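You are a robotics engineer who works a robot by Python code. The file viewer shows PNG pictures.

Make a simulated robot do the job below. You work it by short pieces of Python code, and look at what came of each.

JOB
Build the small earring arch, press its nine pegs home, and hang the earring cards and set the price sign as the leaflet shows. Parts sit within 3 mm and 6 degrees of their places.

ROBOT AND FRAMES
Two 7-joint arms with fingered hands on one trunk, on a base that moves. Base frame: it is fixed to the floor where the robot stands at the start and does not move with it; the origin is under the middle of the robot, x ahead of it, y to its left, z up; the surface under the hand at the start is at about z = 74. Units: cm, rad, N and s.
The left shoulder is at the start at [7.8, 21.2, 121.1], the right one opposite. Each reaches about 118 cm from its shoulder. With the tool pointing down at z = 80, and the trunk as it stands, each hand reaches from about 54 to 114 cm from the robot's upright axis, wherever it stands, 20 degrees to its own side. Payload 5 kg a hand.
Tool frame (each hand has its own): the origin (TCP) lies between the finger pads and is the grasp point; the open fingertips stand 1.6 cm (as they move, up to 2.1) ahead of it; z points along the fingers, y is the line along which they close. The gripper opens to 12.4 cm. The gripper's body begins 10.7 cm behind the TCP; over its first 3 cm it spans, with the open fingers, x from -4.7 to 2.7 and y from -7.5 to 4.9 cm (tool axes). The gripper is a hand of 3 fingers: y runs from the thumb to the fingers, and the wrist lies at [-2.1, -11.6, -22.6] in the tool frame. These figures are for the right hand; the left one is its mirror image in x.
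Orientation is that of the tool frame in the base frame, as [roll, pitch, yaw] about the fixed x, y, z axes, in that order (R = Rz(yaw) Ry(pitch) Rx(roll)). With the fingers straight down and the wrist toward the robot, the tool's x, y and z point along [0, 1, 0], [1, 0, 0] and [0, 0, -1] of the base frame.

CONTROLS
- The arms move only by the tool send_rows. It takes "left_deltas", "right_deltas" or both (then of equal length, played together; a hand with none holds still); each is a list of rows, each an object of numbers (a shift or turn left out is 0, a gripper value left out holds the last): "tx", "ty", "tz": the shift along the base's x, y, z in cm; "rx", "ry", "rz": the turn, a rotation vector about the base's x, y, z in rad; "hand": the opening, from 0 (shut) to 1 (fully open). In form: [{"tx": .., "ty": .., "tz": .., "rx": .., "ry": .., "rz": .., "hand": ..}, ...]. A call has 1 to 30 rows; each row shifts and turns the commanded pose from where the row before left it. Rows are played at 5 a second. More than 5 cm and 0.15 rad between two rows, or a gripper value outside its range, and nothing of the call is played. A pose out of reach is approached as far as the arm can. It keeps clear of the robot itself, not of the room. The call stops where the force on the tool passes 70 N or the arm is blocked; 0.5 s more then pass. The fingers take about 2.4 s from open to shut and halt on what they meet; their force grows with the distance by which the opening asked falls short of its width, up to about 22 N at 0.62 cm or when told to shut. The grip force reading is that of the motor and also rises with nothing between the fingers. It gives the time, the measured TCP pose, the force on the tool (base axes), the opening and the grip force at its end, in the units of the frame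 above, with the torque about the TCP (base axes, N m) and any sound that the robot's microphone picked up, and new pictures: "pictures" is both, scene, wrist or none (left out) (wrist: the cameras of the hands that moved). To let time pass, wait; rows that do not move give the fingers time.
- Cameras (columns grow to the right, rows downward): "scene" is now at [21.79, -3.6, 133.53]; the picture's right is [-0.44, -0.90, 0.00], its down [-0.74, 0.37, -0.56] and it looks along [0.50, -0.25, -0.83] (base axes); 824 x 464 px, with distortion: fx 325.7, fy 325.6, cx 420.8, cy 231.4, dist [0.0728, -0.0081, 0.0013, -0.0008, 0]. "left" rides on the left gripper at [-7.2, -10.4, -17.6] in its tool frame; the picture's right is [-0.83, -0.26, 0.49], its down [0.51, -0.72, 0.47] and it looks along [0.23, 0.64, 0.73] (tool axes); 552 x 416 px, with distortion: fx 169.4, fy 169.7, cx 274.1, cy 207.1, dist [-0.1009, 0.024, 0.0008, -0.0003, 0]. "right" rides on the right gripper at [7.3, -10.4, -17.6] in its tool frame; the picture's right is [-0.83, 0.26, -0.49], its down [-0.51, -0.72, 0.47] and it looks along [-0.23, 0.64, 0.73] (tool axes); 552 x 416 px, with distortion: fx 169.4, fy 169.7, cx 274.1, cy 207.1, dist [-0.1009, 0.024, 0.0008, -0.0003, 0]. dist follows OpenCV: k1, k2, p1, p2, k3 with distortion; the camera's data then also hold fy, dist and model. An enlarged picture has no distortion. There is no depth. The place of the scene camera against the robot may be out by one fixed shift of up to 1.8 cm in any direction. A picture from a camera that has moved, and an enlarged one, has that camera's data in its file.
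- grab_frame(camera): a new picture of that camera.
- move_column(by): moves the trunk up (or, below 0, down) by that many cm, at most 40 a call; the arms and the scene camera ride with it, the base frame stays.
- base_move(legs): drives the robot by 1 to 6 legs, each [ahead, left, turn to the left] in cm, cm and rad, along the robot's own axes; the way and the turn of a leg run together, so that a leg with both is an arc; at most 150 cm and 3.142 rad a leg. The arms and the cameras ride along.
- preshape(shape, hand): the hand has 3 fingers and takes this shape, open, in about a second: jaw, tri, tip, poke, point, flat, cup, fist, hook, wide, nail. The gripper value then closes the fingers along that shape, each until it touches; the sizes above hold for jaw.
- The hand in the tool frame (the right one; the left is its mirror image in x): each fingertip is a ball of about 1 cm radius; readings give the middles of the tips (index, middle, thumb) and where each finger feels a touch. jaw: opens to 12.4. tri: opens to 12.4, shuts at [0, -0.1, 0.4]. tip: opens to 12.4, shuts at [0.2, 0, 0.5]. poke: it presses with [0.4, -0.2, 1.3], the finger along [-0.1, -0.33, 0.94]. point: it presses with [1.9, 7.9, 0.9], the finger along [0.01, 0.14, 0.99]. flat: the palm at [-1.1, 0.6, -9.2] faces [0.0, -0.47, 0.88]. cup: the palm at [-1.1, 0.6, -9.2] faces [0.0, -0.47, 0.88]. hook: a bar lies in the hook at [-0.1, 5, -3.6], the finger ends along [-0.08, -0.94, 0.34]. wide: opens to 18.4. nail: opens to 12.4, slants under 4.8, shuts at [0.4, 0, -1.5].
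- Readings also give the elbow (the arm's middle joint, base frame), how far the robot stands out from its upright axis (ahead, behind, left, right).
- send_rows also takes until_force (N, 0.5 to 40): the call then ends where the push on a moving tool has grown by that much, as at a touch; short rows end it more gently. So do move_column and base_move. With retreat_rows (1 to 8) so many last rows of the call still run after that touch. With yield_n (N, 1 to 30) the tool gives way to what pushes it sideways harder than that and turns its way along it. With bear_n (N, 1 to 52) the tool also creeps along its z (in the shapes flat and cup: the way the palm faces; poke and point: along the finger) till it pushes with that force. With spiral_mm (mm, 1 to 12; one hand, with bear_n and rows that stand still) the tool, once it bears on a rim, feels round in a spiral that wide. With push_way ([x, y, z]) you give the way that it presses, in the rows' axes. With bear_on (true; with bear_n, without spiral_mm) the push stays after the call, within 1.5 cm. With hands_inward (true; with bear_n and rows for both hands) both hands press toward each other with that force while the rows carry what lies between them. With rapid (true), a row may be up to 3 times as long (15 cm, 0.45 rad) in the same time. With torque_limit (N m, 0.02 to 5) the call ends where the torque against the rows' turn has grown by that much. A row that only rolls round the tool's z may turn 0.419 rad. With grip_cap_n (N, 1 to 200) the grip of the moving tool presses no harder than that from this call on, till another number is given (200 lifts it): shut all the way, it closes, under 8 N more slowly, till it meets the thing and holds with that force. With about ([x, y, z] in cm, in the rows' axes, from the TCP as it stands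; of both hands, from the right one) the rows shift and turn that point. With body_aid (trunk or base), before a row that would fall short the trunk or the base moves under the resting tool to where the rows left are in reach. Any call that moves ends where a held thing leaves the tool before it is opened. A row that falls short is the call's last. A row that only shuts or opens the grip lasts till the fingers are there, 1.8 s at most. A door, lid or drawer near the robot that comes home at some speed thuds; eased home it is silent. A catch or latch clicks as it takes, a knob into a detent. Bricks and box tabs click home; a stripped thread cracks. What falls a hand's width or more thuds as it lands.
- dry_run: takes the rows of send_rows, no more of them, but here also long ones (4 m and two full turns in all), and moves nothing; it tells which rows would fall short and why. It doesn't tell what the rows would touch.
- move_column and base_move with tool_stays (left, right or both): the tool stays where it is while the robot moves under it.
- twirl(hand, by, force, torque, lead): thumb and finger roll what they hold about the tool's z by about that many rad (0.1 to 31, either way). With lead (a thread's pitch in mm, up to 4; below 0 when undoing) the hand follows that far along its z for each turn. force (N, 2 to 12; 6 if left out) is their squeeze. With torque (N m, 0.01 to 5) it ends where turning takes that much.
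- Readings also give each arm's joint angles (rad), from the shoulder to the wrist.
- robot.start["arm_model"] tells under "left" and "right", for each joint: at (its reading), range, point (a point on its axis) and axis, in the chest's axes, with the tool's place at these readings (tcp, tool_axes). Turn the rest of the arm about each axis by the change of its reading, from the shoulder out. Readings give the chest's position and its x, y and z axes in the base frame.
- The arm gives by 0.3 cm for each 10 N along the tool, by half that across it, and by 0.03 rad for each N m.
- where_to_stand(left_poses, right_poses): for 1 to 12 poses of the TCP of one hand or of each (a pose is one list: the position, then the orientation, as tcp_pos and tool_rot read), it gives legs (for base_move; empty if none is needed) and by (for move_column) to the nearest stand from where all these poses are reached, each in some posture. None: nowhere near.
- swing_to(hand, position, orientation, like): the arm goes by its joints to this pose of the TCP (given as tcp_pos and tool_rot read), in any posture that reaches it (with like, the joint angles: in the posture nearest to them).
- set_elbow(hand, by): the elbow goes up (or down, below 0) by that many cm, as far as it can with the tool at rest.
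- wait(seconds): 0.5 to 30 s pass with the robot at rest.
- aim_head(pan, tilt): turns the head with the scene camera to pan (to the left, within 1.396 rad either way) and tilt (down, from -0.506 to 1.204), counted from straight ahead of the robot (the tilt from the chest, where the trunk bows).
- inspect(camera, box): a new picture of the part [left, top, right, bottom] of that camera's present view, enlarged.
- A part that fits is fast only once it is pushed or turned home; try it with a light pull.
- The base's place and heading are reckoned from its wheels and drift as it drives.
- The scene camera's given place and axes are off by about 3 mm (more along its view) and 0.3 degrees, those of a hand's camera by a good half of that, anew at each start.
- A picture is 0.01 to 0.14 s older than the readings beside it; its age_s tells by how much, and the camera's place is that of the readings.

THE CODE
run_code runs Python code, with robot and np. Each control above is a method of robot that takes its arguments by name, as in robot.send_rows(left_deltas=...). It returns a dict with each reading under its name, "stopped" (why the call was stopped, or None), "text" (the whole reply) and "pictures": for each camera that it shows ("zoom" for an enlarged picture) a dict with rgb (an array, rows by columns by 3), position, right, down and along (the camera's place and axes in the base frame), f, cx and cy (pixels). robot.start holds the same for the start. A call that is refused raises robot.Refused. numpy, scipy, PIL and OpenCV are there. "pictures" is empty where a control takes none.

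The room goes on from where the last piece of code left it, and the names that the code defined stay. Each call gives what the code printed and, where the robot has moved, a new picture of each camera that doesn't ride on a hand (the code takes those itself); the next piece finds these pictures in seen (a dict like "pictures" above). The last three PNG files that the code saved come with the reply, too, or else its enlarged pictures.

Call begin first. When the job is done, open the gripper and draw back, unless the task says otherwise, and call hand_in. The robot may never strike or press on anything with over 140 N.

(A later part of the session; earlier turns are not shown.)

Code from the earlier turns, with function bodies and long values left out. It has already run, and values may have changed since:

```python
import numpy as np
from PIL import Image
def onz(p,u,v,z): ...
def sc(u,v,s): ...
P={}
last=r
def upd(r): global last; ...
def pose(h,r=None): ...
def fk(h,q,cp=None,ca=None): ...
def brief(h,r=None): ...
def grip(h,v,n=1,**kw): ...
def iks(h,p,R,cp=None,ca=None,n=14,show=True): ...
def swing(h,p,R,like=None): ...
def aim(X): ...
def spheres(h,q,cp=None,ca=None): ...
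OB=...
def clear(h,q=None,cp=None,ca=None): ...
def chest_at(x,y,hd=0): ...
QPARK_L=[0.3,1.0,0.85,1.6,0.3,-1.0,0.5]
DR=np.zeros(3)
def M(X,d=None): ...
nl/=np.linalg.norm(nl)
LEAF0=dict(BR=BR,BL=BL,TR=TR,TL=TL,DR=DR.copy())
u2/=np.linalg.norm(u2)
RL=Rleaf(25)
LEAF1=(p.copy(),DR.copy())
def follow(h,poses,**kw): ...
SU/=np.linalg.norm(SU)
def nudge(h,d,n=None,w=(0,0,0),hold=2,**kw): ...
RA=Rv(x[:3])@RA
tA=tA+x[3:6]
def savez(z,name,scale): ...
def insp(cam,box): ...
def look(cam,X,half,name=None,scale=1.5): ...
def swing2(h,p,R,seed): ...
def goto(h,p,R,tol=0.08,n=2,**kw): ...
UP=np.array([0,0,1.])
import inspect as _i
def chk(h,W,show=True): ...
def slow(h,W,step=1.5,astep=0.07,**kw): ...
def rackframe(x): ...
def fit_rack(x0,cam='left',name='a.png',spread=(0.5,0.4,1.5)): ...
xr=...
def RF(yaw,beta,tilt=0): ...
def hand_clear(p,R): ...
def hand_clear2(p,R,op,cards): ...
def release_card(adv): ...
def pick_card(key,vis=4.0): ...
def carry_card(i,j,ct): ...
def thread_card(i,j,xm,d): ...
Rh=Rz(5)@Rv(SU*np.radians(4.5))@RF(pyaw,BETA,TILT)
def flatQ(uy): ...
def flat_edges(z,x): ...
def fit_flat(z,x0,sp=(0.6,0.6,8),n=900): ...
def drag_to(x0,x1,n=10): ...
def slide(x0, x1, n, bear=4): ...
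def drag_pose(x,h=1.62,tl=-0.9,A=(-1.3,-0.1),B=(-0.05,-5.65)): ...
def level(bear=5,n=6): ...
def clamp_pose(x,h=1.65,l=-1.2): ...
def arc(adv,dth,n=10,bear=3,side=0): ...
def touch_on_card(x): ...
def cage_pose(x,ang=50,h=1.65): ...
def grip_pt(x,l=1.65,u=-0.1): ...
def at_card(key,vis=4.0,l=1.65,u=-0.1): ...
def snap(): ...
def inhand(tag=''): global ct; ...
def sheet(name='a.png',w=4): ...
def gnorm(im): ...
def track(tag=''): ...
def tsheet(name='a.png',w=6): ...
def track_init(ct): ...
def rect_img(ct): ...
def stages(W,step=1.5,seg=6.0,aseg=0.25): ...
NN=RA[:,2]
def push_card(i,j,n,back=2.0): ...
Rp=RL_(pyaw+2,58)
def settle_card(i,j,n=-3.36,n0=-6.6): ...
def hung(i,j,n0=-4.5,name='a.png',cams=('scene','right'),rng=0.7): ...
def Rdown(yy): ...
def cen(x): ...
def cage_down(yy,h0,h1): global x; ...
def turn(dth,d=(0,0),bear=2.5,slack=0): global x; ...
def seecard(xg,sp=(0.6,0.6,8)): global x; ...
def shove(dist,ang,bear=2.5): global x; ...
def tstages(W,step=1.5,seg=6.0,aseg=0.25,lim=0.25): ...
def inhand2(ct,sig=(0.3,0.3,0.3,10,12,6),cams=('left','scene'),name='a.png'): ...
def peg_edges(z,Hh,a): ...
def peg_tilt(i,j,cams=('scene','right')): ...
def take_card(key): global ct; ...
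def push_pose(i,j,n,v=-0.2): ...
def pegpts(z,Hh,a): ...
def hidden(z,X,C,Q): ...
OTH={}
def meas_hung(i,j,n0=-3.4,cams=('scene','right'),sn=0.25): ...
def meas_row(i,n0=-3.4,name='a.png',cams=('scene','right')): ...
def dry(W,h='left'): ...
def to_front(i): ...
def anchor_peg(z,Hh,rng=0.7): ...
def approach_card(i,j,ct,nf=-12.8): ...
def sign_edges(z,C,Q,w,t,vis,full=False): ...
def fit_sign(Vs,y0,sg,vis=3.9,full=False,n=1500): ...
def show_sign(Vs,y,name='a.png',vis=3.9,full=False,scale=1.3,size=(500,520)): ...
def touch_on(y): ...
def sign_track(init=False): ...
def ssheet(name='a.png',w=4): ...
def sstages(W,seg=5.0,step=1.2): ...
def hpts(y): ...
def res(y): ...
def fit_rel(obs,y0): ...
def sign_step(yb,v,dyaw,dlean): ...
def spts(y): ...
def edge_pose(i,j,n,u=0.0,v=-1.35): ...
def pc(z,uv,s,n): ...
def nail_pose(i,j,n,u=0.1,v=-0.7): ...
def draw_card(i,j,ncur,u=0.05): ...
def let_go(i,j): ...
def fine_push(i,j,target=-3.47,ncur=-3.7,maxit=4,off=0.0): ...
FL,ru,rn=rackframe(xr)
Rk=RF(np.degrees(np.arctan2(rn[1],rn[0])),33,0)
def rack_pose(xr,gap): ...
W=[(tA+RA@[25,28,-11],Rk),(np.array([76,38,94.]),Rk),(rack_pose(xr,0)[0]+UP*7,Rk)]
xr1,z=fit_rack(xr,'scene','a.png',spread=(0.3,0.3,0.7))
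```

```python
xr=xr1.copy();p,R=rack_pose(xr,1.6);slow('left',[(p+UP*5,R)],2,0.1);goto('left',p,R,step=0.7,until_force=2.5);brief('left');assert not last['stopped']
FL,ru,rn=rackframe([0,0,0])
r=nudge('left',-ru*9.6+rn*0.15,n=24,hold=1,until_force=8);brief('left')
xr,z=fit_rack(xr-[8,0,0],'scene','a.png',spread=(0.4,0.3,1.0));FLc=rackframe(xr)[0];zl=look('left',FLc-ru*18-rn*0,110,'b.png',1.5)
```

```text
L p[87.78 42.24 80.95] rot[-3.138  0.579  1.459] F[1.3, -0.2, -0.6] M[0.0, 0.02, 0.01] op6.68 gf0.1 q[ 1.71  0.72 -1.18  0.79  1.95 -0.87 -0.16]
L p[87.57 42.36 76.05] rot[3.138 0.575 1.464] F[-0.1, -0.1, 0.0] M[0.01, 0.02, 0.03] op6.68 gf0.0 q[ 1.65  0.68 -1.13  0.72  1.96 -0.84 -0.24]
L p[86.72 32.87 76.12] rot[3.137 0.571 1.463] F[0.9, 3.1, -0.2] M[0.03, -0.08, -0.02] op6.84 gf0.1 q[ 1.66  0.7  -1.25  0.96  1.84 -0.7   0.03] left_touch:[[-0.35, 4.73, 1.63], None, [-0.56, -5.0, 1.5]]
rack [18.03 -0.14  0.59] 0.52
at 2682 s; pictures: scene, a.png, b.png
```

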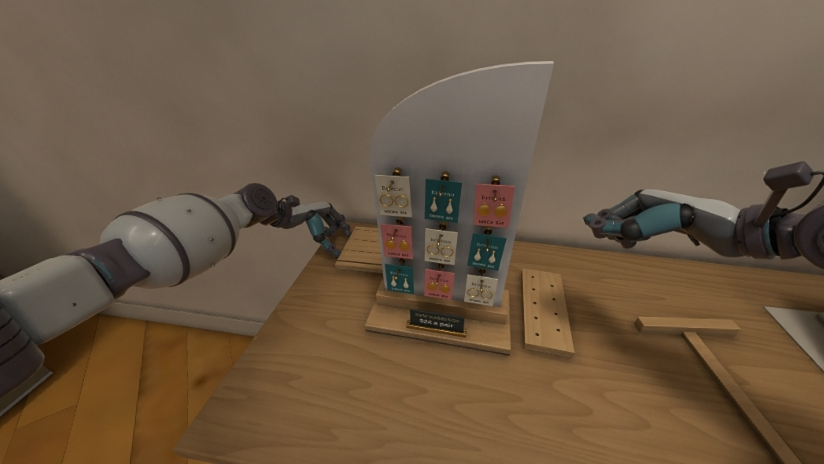

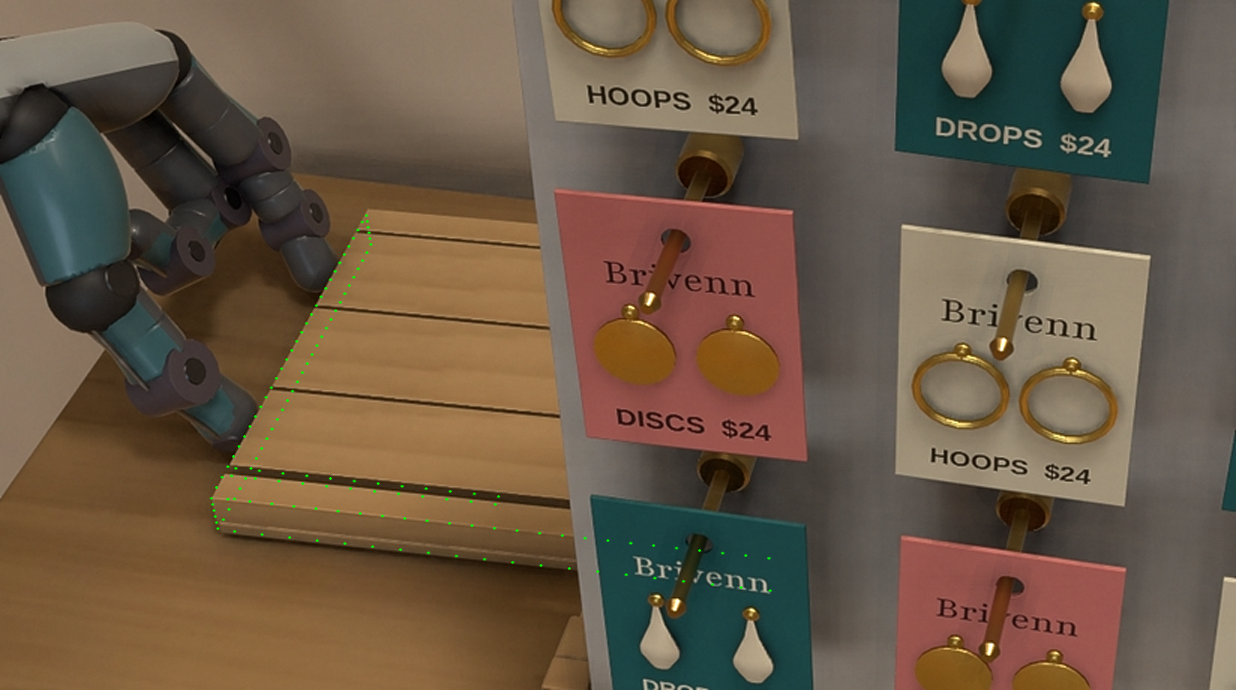

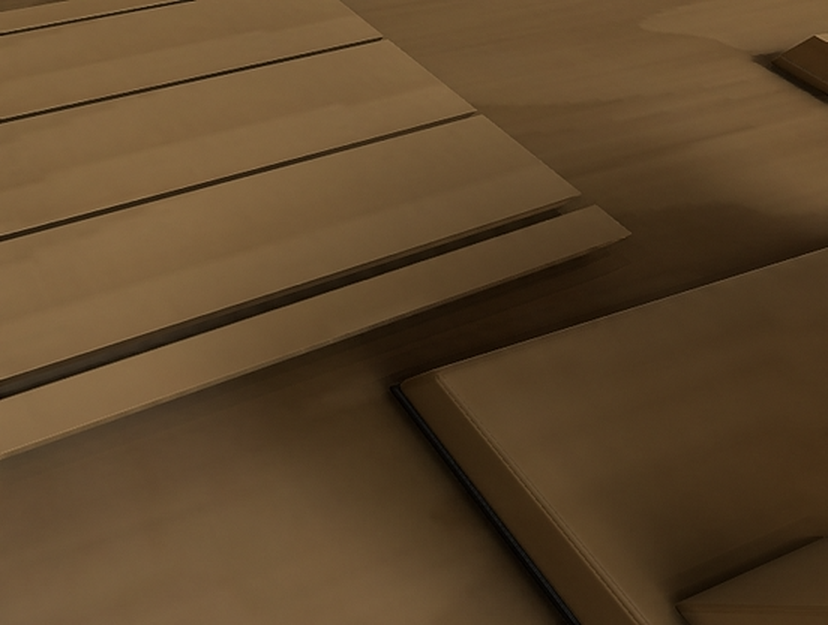

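```python
r=nudge('left',-ru*10+rn*0.1,n=25,hold=1,until_force=4);brief('left');assert not r['stopped']
r=nudge('left',-ru*5.0+rn*0.05,n=14,hold=1,until_force=4);brief('left')
xr,z=fit_rack(xr-[15,0,0],'left','a.png',spread=(0.4,0.3,1.0));FLc=rackframe(xr)[0];zl=look('left',FLc-ru*22+rn*2,90,'b.png',1.5)
```

```text
L p[86.18 27.86 76.11] rot[3.136 0.575 1.462] F[0.4, 0.3, 0.3] M[0.01, -0.01, 0.0] op7.08 gf0.1 q[ 1.67  0.69 -1.3   1.04  1.77 -0.64  0.16] STOP:stopped in row 14 (left hand): the force on the tool changed by as much as was asked; the commanded pose now lies on the row's line, as far along as the tool got
Traceback (most recent call last):
  File "code348", line 1, in <module>
    r=nudge('left',-ru*10+rn*0.1,n=25,hold=1,until_force=4);brief('left');assert not r['stopped']
                                                                                 ^^^^^^^^^^^^^^^^
AssertionError
at 2686 s; pictures: scene
```

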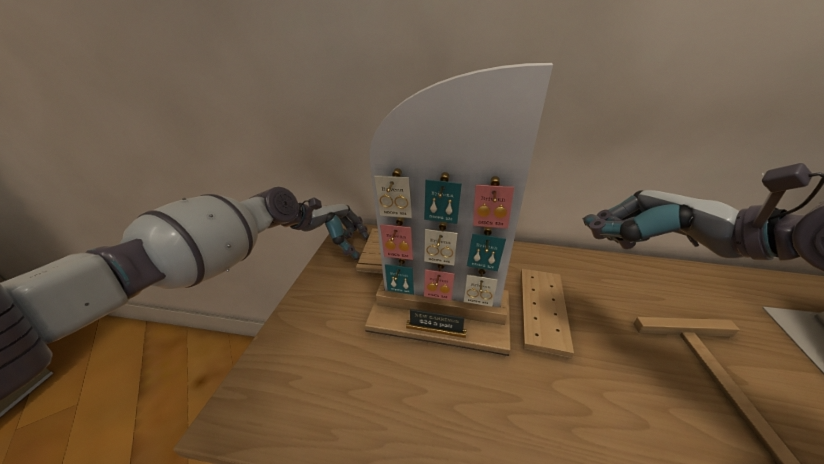

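```python
xr,z=fit_rack(xr-[5,0,0],'left','a.png',spread=(0.5,0.3,1.0));FLc=rackframe(xr)[0];zl=look('left',FLc-ru*20+rn*0,110,'b.png',1.5)
```

```text
rack [12.17 -0.3   2.07] 0.73
at 2686 s; pictures: a.png, b.png
```

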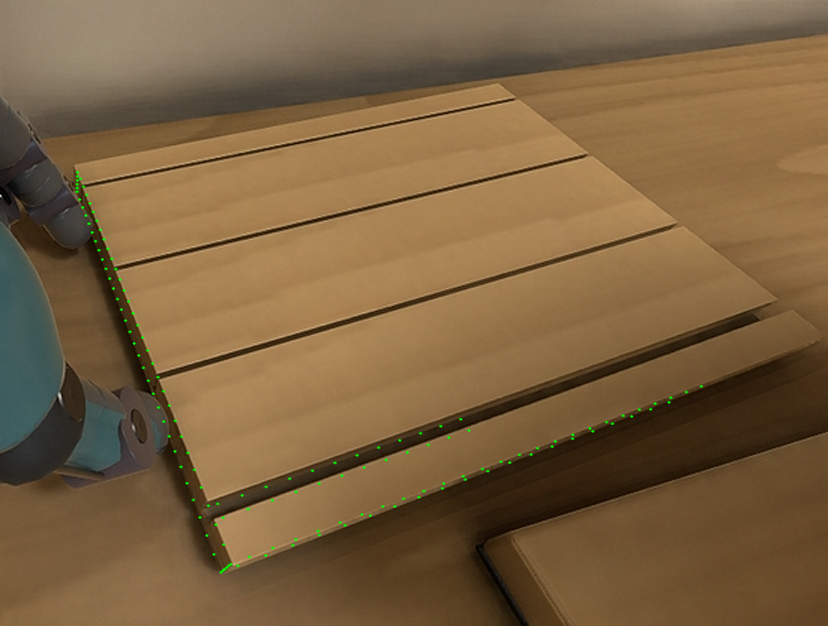

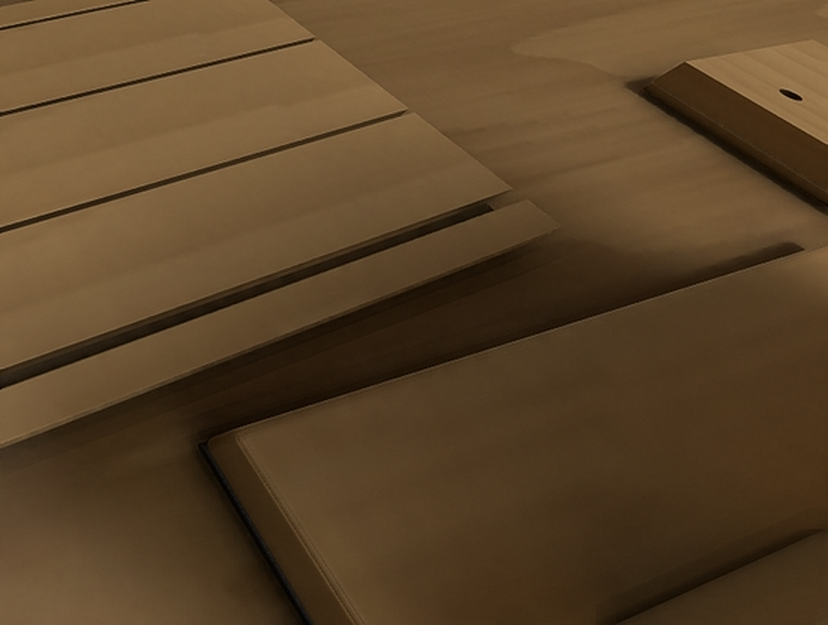

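```python
r=nudge('left',-ru*6.5+rn*0.2,w=[0,0,np.radians(-1.8)],n=20,hold=1,until_force=7);brief('left')
xr,z=fit_rack(xr-[6.3,0,1.5],'left','a.png',spread=(0.5,0.3,1.0))
if not r['stopped']:
    r=nudge('left',-ru*(xr[0]-0.4)+rn*(0.1-xr[1])*0.7,w=[0,0,np.radians(-xr[2]*0.8)],n=20,hold=1,until_force=7);brief('left')
    xr,z=fit_rack([0.4,0,0],'left','a.png',spread=(0.5,0.3,1.0));FLc=rackframe(xr)[0];zl=look('left',FLc-ru*22+rn*0,110,'b.png',1.5)
```

```text
L p[85.56 21.61 76.13] rot[3.135 0.57  1.432] F[0.5, 3.0, 0.2] M[0.01, -0.01, 0.05] op6.61 gf0.0 q[ 1.69  0.65 -1.35  1.09  1.69 -0.61  0.28] left_touch:[[-0.42, 4.7, 1.52], None, [-0.37, -5.01, 1.45]]
rack [ 6.47 -0.53 -1.2 ] 0.69
L p[85.32 15.73 76.02] rot[-3.141  0.567  1.449] F[-0.1, 3.2, 0.8] M[0.08, 0.02, -0.08] op6.65 gf0.6 q[ 1.72  0.6  -1.42  1.13  1.56 -0.56  0.47] left_touch:[[-0.36, 4.57, 1.48], None, [-0.3, -5.0, 1.42]]
rack [ 0.68 -0.49 -1.09] 0.7
at 2695 s; pictures: scene, a.png, b.png
```

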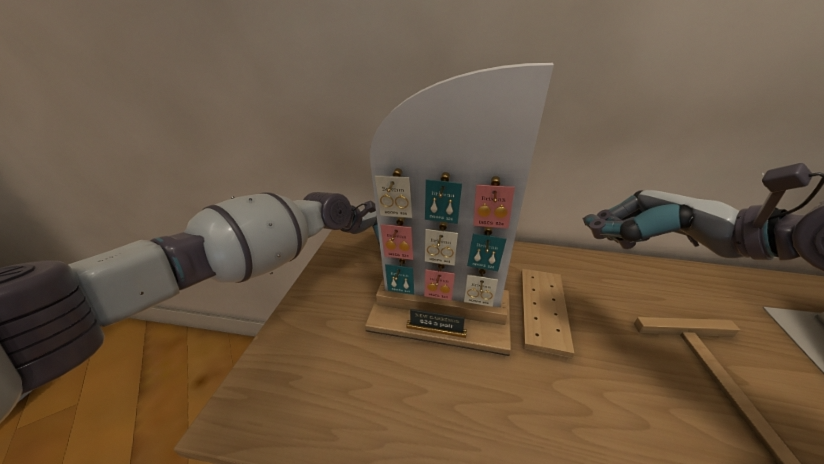

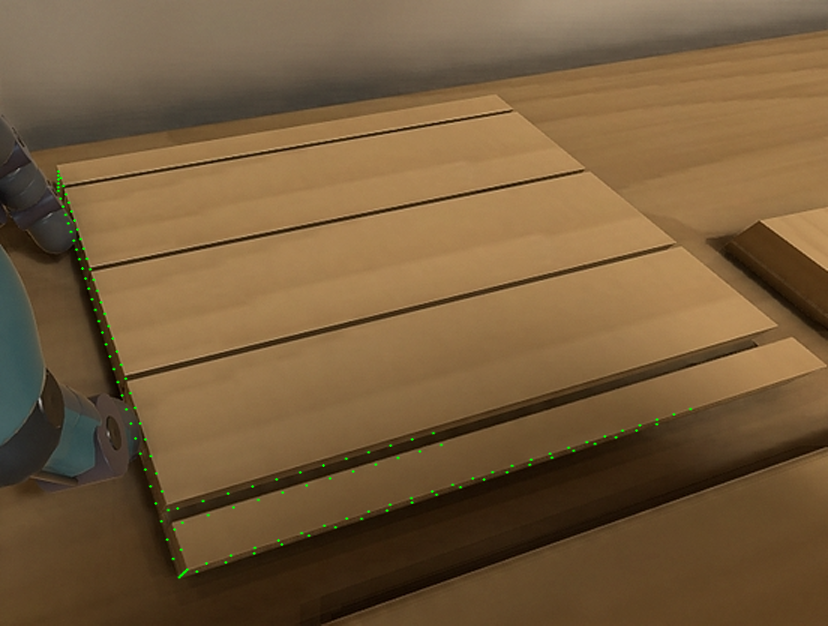

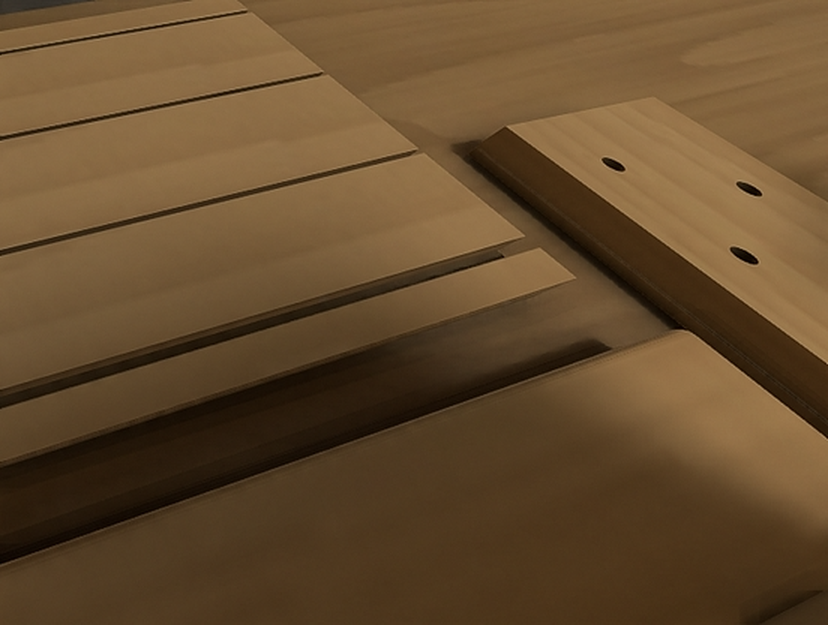

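```python
r=nudge('left',ru*2+UP*0.5,n=4,hold=0);p,R=pose('left')
slow('left',[(p+UP*8+ru*6,R),(np.array([76,38,94.]),R),(np.array([56,42,98.]),R)],3,0.1)
print('LEAF0',LEAF0);print('LEAF1',LEAF1);print('RL',np.round(RL,3),'u2',u2,'DR',DR)
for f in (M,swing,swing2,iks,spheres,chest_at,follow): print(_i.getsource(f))
print(robot.start['left_tcp_pos'],robot.start['left_tool_rot'],robot.start['right_tcp_pos'],robot.start['right_tool_rot'],robot.start['chest position'])
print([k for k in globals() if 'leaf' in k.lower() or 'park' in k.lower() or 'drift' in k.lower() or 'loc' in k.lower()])
```

```text
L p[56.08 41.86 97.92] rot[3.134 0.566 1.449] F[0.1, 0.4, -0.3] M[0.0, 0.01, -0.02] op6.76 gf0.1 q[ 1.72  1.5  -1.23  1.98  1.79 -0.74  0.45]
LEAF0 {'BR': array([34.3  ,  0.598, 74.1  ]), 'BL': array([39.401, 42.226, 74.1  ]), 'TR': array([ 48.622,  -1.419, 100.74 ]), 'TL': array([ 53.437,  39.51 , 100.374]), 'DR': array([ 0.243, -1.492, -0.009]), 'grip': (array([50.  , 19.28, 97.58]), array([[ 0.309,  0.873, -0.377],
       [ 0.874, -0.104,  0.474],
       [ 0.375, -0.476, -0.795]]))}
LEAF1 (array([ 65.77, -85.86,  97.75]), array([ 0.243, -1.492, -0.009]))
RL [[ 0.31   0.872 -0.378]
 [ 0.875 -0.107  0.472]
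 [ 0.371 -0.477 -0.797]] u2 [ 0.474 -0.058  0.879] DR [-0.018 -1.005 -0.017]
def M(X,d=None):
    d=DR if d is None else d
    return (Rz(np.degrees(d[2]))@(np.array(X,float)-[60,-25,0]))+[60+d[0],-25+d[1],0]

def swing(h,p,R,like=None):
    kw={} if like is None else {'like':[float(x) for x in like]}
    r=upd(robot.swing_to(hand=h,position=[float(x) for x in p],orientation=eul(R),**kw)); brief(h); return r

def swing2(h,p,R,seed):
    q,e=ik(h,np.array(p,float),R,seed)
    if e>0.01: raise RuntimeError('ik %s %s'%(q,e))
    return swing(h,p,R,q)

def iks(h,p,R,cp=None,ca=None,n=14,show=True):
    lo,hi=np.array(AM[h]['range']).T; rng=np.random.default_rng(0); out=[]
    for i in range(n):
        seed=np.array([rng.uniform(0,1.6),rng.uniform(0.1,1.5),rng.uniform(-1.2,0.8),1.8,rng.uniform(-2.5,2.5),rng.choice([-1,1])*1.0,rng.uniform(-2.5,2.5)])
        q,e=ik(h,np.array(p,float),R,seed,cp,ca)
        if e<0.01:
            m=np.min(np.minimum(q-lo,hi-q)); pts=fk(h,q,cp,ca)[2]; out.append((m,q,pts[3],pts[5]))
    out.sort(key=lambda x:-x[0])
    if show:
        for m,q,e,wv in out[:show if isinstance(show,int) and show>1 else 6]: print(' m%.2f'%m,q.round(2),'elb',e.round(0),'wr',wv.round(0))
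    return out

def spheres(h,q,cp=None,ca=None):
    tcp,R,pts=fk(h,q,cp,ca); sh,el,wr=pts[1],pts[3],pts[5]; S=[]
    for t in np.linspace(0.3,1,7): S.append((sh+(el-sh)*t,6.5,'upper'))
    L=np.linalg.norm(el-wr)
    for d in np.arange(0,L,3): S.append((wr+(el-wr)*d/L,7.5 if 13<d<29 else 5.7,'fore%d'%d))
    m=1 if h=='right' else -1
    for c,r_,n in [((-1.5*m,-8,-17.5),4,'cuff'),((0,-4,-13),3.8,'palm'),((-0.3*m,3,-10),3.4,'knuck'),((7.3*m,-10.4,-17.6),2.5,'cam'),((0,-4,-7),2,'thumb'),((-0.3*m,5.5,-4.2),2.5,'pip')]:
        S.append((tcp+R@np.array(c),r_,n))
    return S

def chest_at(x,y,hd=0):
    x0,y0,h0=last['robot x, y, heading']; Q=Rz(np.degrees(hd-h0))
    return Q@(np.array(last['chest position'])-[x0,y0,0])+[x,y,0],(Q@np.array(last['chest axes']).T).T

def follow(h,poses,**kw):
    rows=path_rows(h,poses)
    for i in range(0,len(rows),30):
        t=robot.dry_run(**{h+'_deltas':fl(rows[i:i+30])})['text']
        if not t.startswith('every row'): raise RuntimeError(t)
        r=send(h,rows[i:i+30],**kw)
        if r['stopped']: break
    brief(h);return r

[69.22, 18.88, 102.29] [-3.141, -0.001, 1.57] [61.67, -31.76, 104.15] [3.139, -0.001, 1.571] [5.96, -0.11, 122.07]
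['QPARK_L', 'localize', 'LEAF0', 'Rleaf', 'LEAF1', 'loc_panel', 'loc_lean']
at 2700 s; pictures: scene
```

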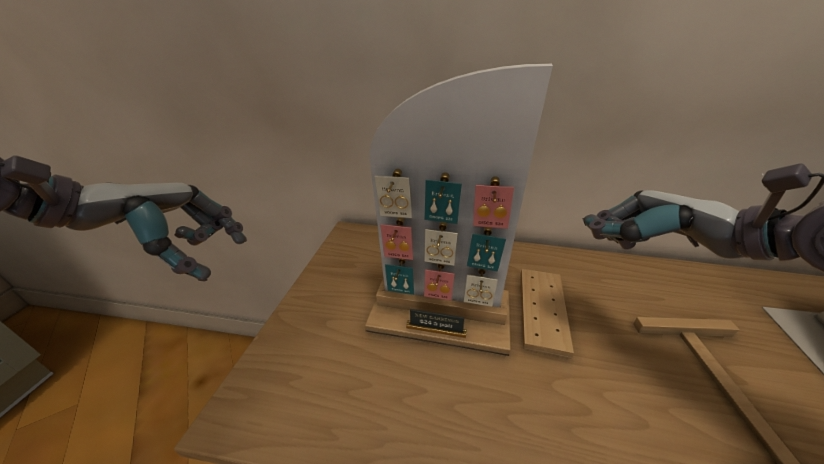

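```python
print(OB)
brief('left');brief('right')
print({k:last[k] for k in last if k not in ('pictures','text')})
z=aim((55,-60,80)); savez(z,'a.png',1.5)
```

```text
{'leaf': (array([  50.07 , -104.542,   74.27 ]), array([ 5.102, 41.628,  0.   ]), array([14.322, -2.016, 26.64 ])), 'wall': (array([  75.902, -165.645,    0.   ]), array([ 37.279, 297.675,   0.   ]), array([  0.,   0., 250.])), 'table': (array([ 19.5, -91.5,  74. ]), array([ 16.3, 139.2,   0. ]), array([63.2, -7.3,  0. ])), 'panel': (array([63.007, -7.416, 76.403]), array([ 3.396, 24.768, -0.032]), array([-0.695,  0.157, 47.995]))}
L p[56.08 41.86 97.92] rot[3.134 0.566 1.449] F[0.1, 0.4, -0.3] M[0.0, 0.01, -0.02] op6.76 gf0.1 q[ 1.72  1.5  -1.23  1.98  1.79 -0.74  0.45]
R p[ 59.38 -18.45  99.15] rot[-3.09  -0.88   1.442] F[-0.5, -0.9, 0.9] M[0.01, 0.0, 0.0] op11.89 gf0.0 q[ 2.3   1.32 -1.93  2.03  1.62 -0.38  1.03]
{'stopped': None, 't': 2700.0, 'left_tcp_pos': [56.08, 41.86, 97.92], 'left_tool_rot': [3.134, 0.566, 1.449], 'left_wrist_force': [0.1, 0.4, -0.3], 'left_moment': [0.0, 0.01, -0.02], 'left_opening': 6.76, 'left_grip_force': 0.1, 'left_shape': 'tip', 'left_fingertips': [[-0.01, 4.31, 0.5], [1.24, -0.57, -5.68], [-0.02, -4.57, 0.28]], 'left_joint angles': [1.721, 1.497, -1.23, 1.979, 1.787, -0.735, 0.454], 'left_elbow': [5.88, 75.0, 117.43], 'right_tcp_pos': [59.38, -18.45, 99.15], 'right_tool_rot': [-3.09, -0.88, 1.442], 'right_wrist_force': [-0.5, -0.9, 0.9], 'right_moment': [0.01, 0.0, 0.0], 'right_opening': 11.89, 'right_grip_force': 0.0, 'right_shape': 'fist', 'right_fingertips': [[0.83, -0.68, -7.02], [-1.35, -0.85, -6.95], [2.65, 2.06, -2.27]], 'right_joint angles': [2.297, 1.325, -1.932, 2.033, 1.625, -0.377, 1.03], 'right_elbow': [10.59, -60.49, 120.41], "left joints allow a turn about the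 tool's z of": [3.142, -2.618], 'trunk travel left (down, up)': [-38.2, 18.2], 'robot x, y, heading': [-10.55, 6.52, -0.023], 'stands out': [75.9, 27.7, 76.5, 75.3], 'chest position': [-4.48, 6.54, 119.77], 'chest axes': [[0.8589, -0.0182, -0.5119], [0.0212, 0.9998, 0.0], [0.5117, -0.0109, 0.8591]], 'head pan, tilt': [0.077, 0.641]}
at 2702 s; pictures: scene, a.png
```

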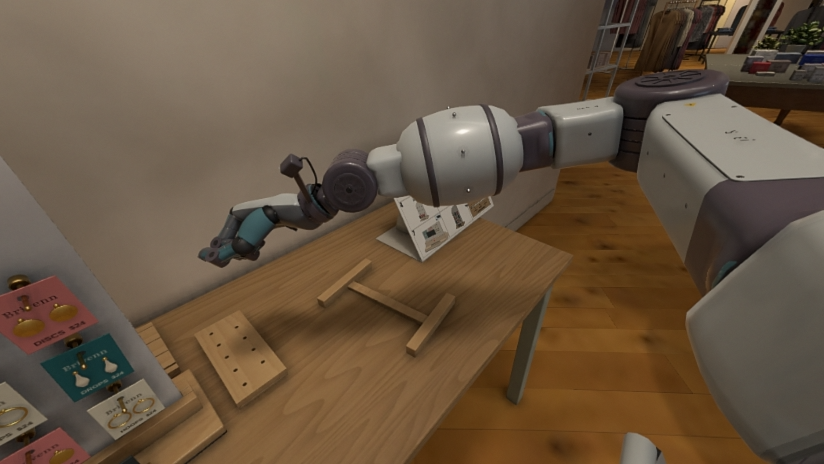

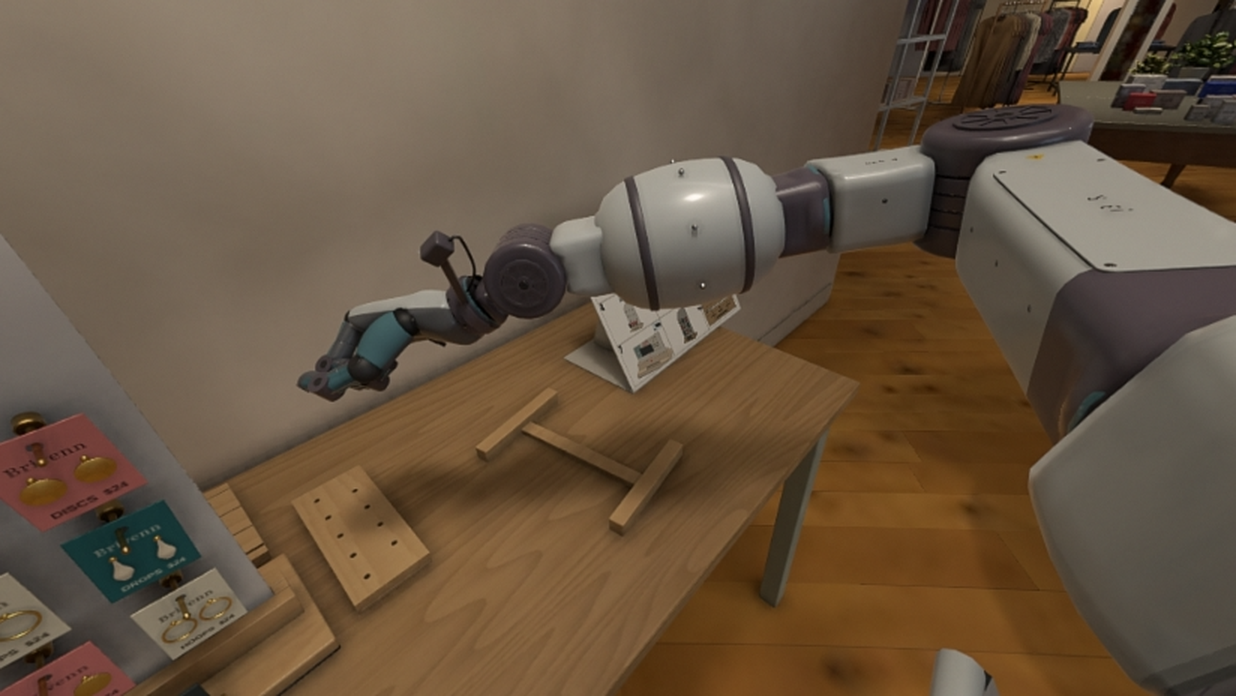

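```python
tcp,R,pts=fk('left',np.array(QPARK_L));print(tcp.round(1),R.round(2),[p.round(0) for p in pts]);print(clear('left',np.array(QPARK_L)))
p,R0=pose('right')
W=[(p+[-6,-8,6],R0),(np.array([50,-38,114.]),R0)]
chk('right',W);dry(W,'right')
p,R0=pose('left')
W=[(p+[-3,3,10],R0),(np.array([45,55,112.]),R0)]
chk('left',W);dry(W,'left')
print(nl,u2)
```

```text
[ 43.9 106.1 101.8] [[-0.82  0.52  0.25]
 [ 0.57  0.66  0.5 ]
 [ 0.1   0.55 -0.83]] [array([ -2.,  19., 119.]), array([ -2.,  28., 119.]), array([ -4.,  40., 111.]), array([-5., 69., 95.]), array([  6.,  78., 100.]), array([ 31.,  89., 114.]), array([ 33.,  93., 113.])]
{'leaf': (117.5, 'upper'), 'wall': (61.7, 'pip'), 'table': (41.3, 'fore27'), 'panel': (65.9, 'upper')}
[ 2.37  1.55 -1.85  2.09  1.9  -0.58  0.74] 0.0 {}
[ 2.49  1.68 -1.73  1.94  2.13 -0.9   0.52] 0.0 {}
5 every row is in reach
right fingertips at the last pose, as now bent (base frame): [[49.2, -42.7, 119.2], [48.7, -44.0, 117.4], [52.1, -38.2, 117.5]]
[ 1.82  1.58 -1.13  1.99  1.91 -0.92  0.44] 0.0 {}
[ 1.88  1.8  -1.14  1.95  2.16 -1.03  0.18] 0.0 {}
5 every row is in reach
left fingertips at the last pose, as now bent (base frame): [[49.1, 54.3, 111.5], [44.8, 59.3, 116.0], [40.4, 55.5, 111.7]]
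[ 0.872 -0.107 -0.477] [ 0.474 -0.058  0.879]
at 2702 s; pictures: scene
```

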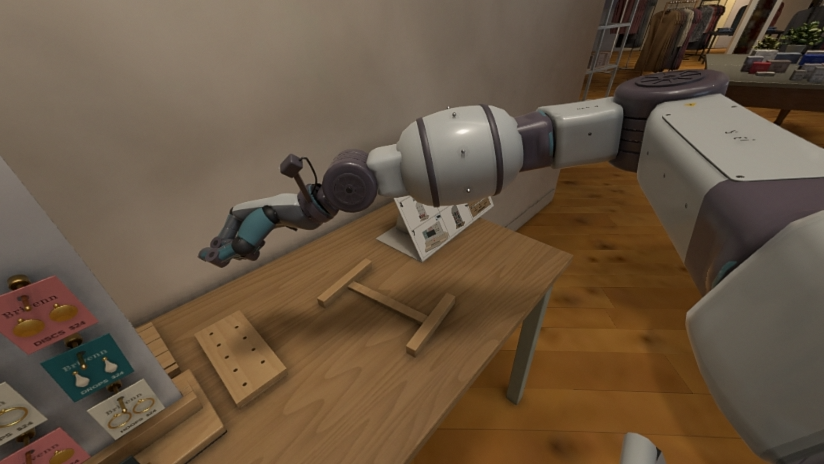

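```python
p,R0=pose('right')
slow('right',[(p+[-6,-8,6],R0),(np.array([50,-38,114.]),R0)],2.5)
p,R0=pose('left')
slow('left',[(p+[-3,3,10],R0),(np.array([45,55,112.]),R0)],2.5)
z=aim((50,90,80)); savez(z,'a.png',1.5)
z=aim((60,10,85)); savez(z,'b.png',1.5)
```

```text
R p[ 50.06 -38.02 114.09] rot[-3.093 -0.88   1.444] F[-0.5, 1.0, 0.7] M[-0.02, 0.01, 0.01] op11.89 gf0.0 q[ 2.43  1.68 -1.67  1.94  2.14 -0.9   0.52]
L p[ 45.03  54.91 111.97] rot[3.136 0.567 1.449] F[0.2, 0.8, 0.1] M[-0.01, -0.01, -0.02] op6.76 gf0.1 q[ 1.91  1.79 -1.16  1.95  2.15 -1.04  0.18]
at 2712 s; pictures: scene, a.png, b.png
```

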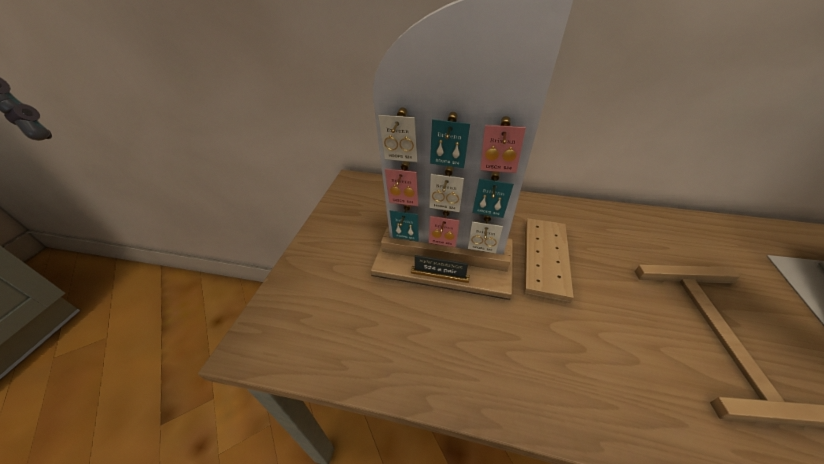

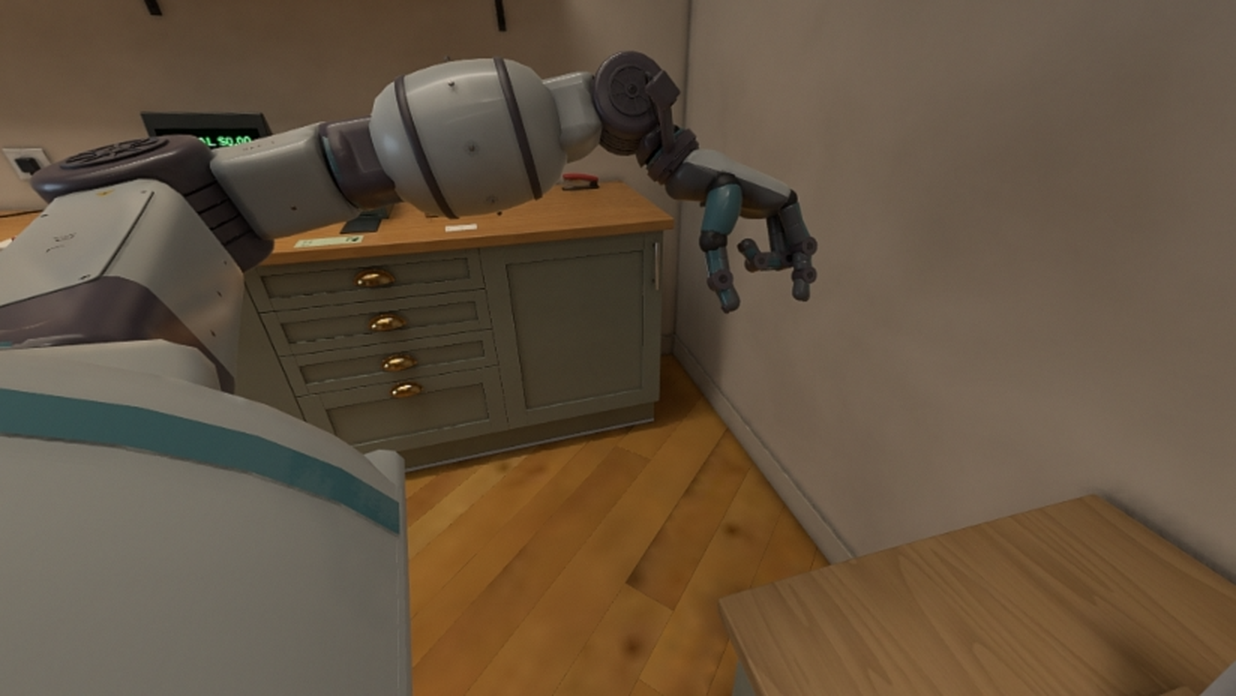

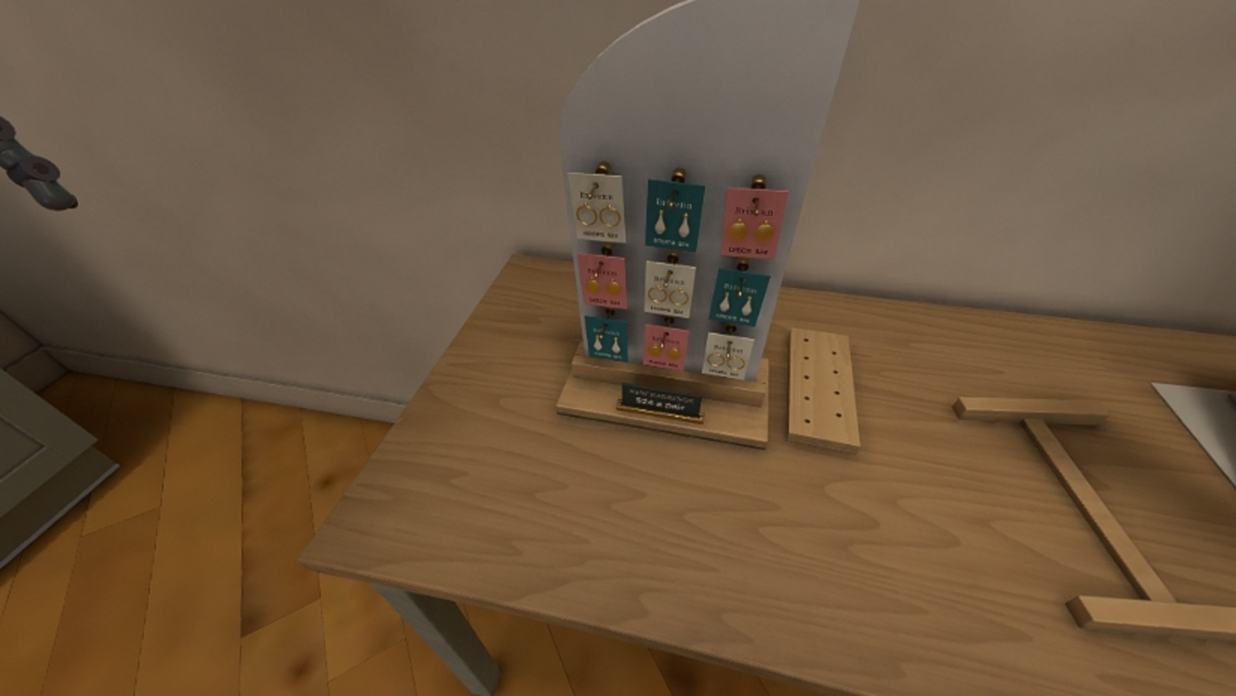

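```python
z=aim((50,90,80))
print(onz(z,*sc(655,417,1.5),0).round(0),onz(z,*sc(410,470,1.5),0).round(0))
p,R0=pose('left')
tcp,R,pts=fk('left',np.array(QPARK_L))
W=[(np.array([40,85,112.]),R0)]
chk('left',W);dry(W,'left')
W=[(np.array([38,95,112.]),R0)]
chk('left',W);dry(W,'left')
```

```text
[ 91. 167.   0.] [ -7. 178.   0.]
[ 1.94  1.74 -1.19  1.19  2.3  -1.49 -0.39] 0.0 {}
6 every row is in reach
left fingertips at the last pose, as now bent (base frame): [[44.1, 84.3, 111.5], [39.9, 89.3, 116.0], [35.4, 85.5, 111.6]]
[ 2.03  1.56 -1.1   0.72  2.13 -1.75 -0.59] 0.0 {}
7 every row is in reach
left fingertips at the last pose, as now bent (base frame): [[42.1, 94.3, 111.5], [37.9, 99.3, 116.0], [33.4, 95.5, 111.6]]
at 2714 s; pictures: scene
```

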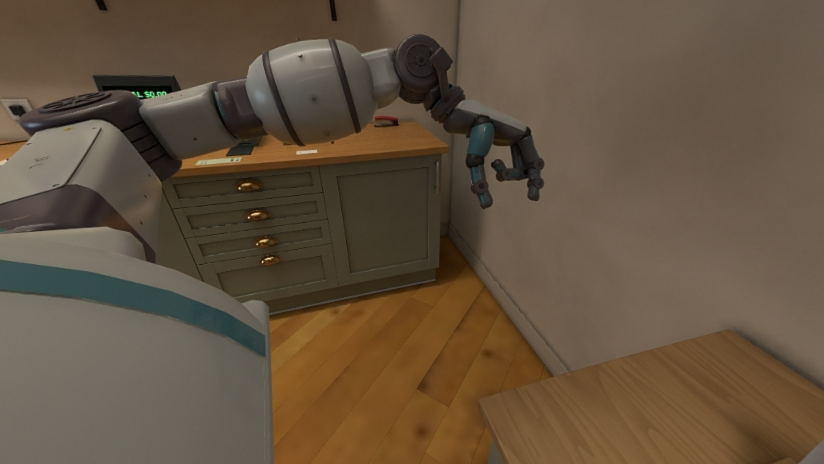

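```python
p,R0=pose('left')
slow('left',[(np.array([40,80,112.]),R0)],3)
tcp,R,pts=fk('left',np.array(QPARK_L))
swing('left',tcp,R,QPARK_L)
print(last['robot x, y, heading'],last['chest position'],last['stands out'])
z=aim((50,90,80))
```

```text
L p[ 39.88  79.76 111.76] rot[3.136 0.573 1.447] F[-0.4, 0.6, -0.7] M[0.03, -0.02, 0.0] op6.76 gf0.0 q[ 1.91  1.8  -1.2   1.38  2.34 -1.39 -0.32]
L p[ 43.92 106.09 101.67] rot[ 2.564 -0.096  2.532] F[0.3, -0.2, 0.7] M[0.0, 0.03, 0.01] op6.81 gf0.1 q[ 2.98  1.96 -2.13  1.61  0.4  -0.92  0.82]
[-10.54, 6.52, -0.023] [-4.11, 6.48, 118.07] [66.9, 28.1, 105.3, 77.7]
at 2725 s; pictures: scene
```

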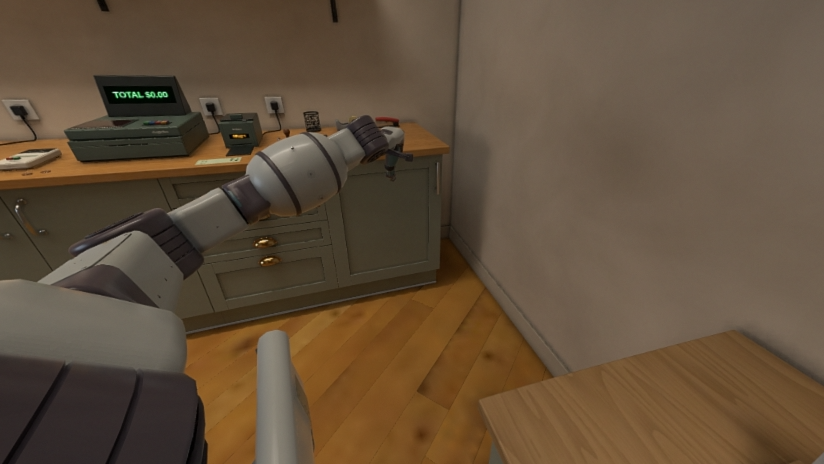

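```python
aim((55,-60,80))
r=upd(robot.base_move(legs=[[-3.7,0,0],[0,-16,0]]));print(r['stopped'],last['robot x, y, heading'])
r=upd(robot.base_move(legs=[[0,-15.5,0]]));print(r['stopped'],last['robot x, y, heading'],last['chest position'])
brief('right')
z=aim((60,-85,88)); savez(z,'a.png',1.5)
```

```text
None [-14.55, -9.36, -0.026]
None [-14.99, -24.52, -0.026] [-8.51, -24.84, 117.97]
R p[ 45.37 -69.61 114.07] rot[-3.09  -0.879  1.437] F[-0.4, 0.0, 0.2] M[0.02, -0.02, 0.04] op11.89 gf0.0 q[ 2.1   1.68 -1.32  1.94  2.18 -0.89  0.52]
at 2733 s; pictures: scene, a.png
```

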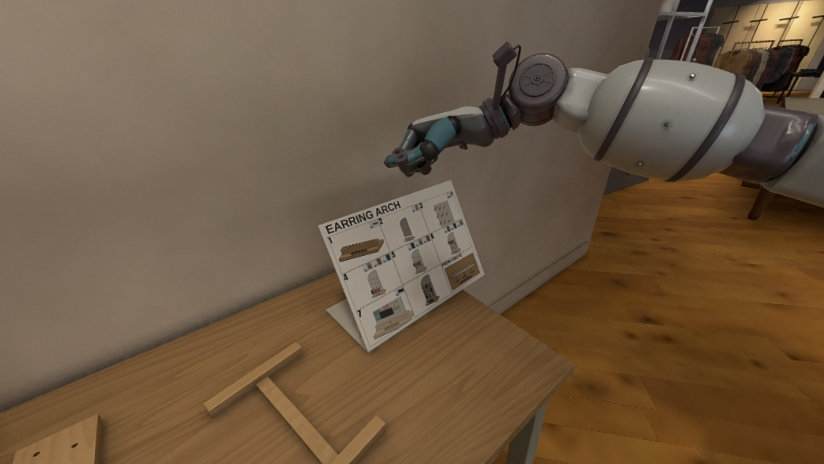

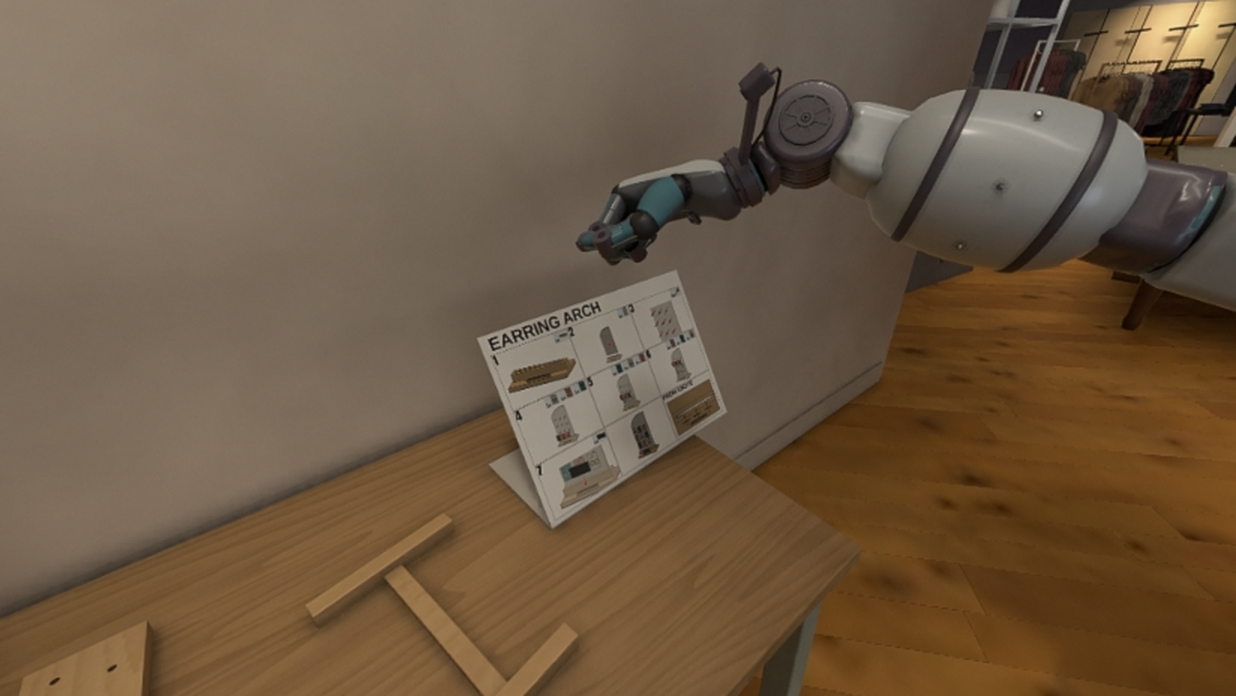

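```python
zl=insp('scene',[300,165,510,365]); savez(zl,'a.png',1.5); print(zl['rgb'].shape)
print({k:v for k,v in P.items()} if len(P)<60 else list(P))
```

```text
(460, 824, 3)
{'pegL0': array([ 75.41 , -14.933,  81.922]), 'pegL3': array([ 62.917, -13.234,  81.986]), 'pegL4': array([ 58.777, -12.704,  81.965]), 'pegR0': array([ 72.774, -18.808,  82.047]), 'pegR1': array([ 68.591, -18.228,  82.039]), 'pegR2': array([ 64.431, -17.696,  81.965]), 'baseFR': array([70.523, -8.696, 75.738]), 'baseNR': array([54.843, -6.944, 75.743]), 'baseFL': array([73.716, 20.999, 76.113]), 'railFR': array([65.066, -7.08 , 79.378]), 'railNR': array([60.467, -6.698, 79.063]), 'railFL': array([68.137, 20.861, 79.365]), 'slotFR': array([63.502, -5.522, 79.62 ]), 'slotNR': array([62.195, -5.391, 79.637]), 'slotFL': array([66.35 , 19.607, 79.427]), 'slotNL': array([65.187, 19.916, 79.255]), 'signTL': array([76.487,  5.627, 79.681]), 'signTR': array([75.378, -5.324, 79.815]), 'rackNR': array([73.904, -8.757, 75.808]), 'rackNL': array([76.065, 17.205, 75.658]), 'leaffoot': array([52.141, -0.374, 74.114]), 'blockFL': array([ 78.473, -12.954,  75.977]), 'blockFR': array([ 77.048, -21.844,  76.212]), 'blockNL': array([ 56.533, -10.016,  75.882]), 'holdFR': array([57.952,  1.501, 76.835]), 'holdNR': array([56.729,  1.647, 76.732]), 'holdFL': array([59.197, 13.884, 77.212]), 'creamL_TL': array([81.279, 14.374, 82.171]), 'creamR_TR': array([79.37 , -6.863, 82.617]), 'pinkR_TR': array([88.717, -7.66 , 82.497]), 'pinkL_TL': array([90.796, 13.404, 82.378]), 'h00': array([ 60.609, -35.529,  77.799]), 'h02': array([ 61.964, -51.1  ,  77.736]), 'h10': array([ 51.159, -36.337,  77.776]), 'h11': array([ 51.819, -44.179,  77.732]), 'h12': array([ 52.482, -51.953,  77.76 ]), 'h20': array([ 41.707, -37.147,  77.787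]), 'h21': array([ 42.348, -44.938,  77.763]), 'h22': array([ 43.006, -52.754,  77.763]), 'pBL': array([ 27.291, -33.647,  77.764]), 'pBR': array([ 29.398, -58.693,  77.764]), 'pTR': array([ 78.092, -54.425,  77.764]), 'parc1': array([ 69.728, -34.052,  77.764]), 'parc2': array([ 74.922, -41.531,  77.764]), 'parc3': array([ 61.408, -30.705,  77.764])}
at 2733 s; pictures: a.png
```

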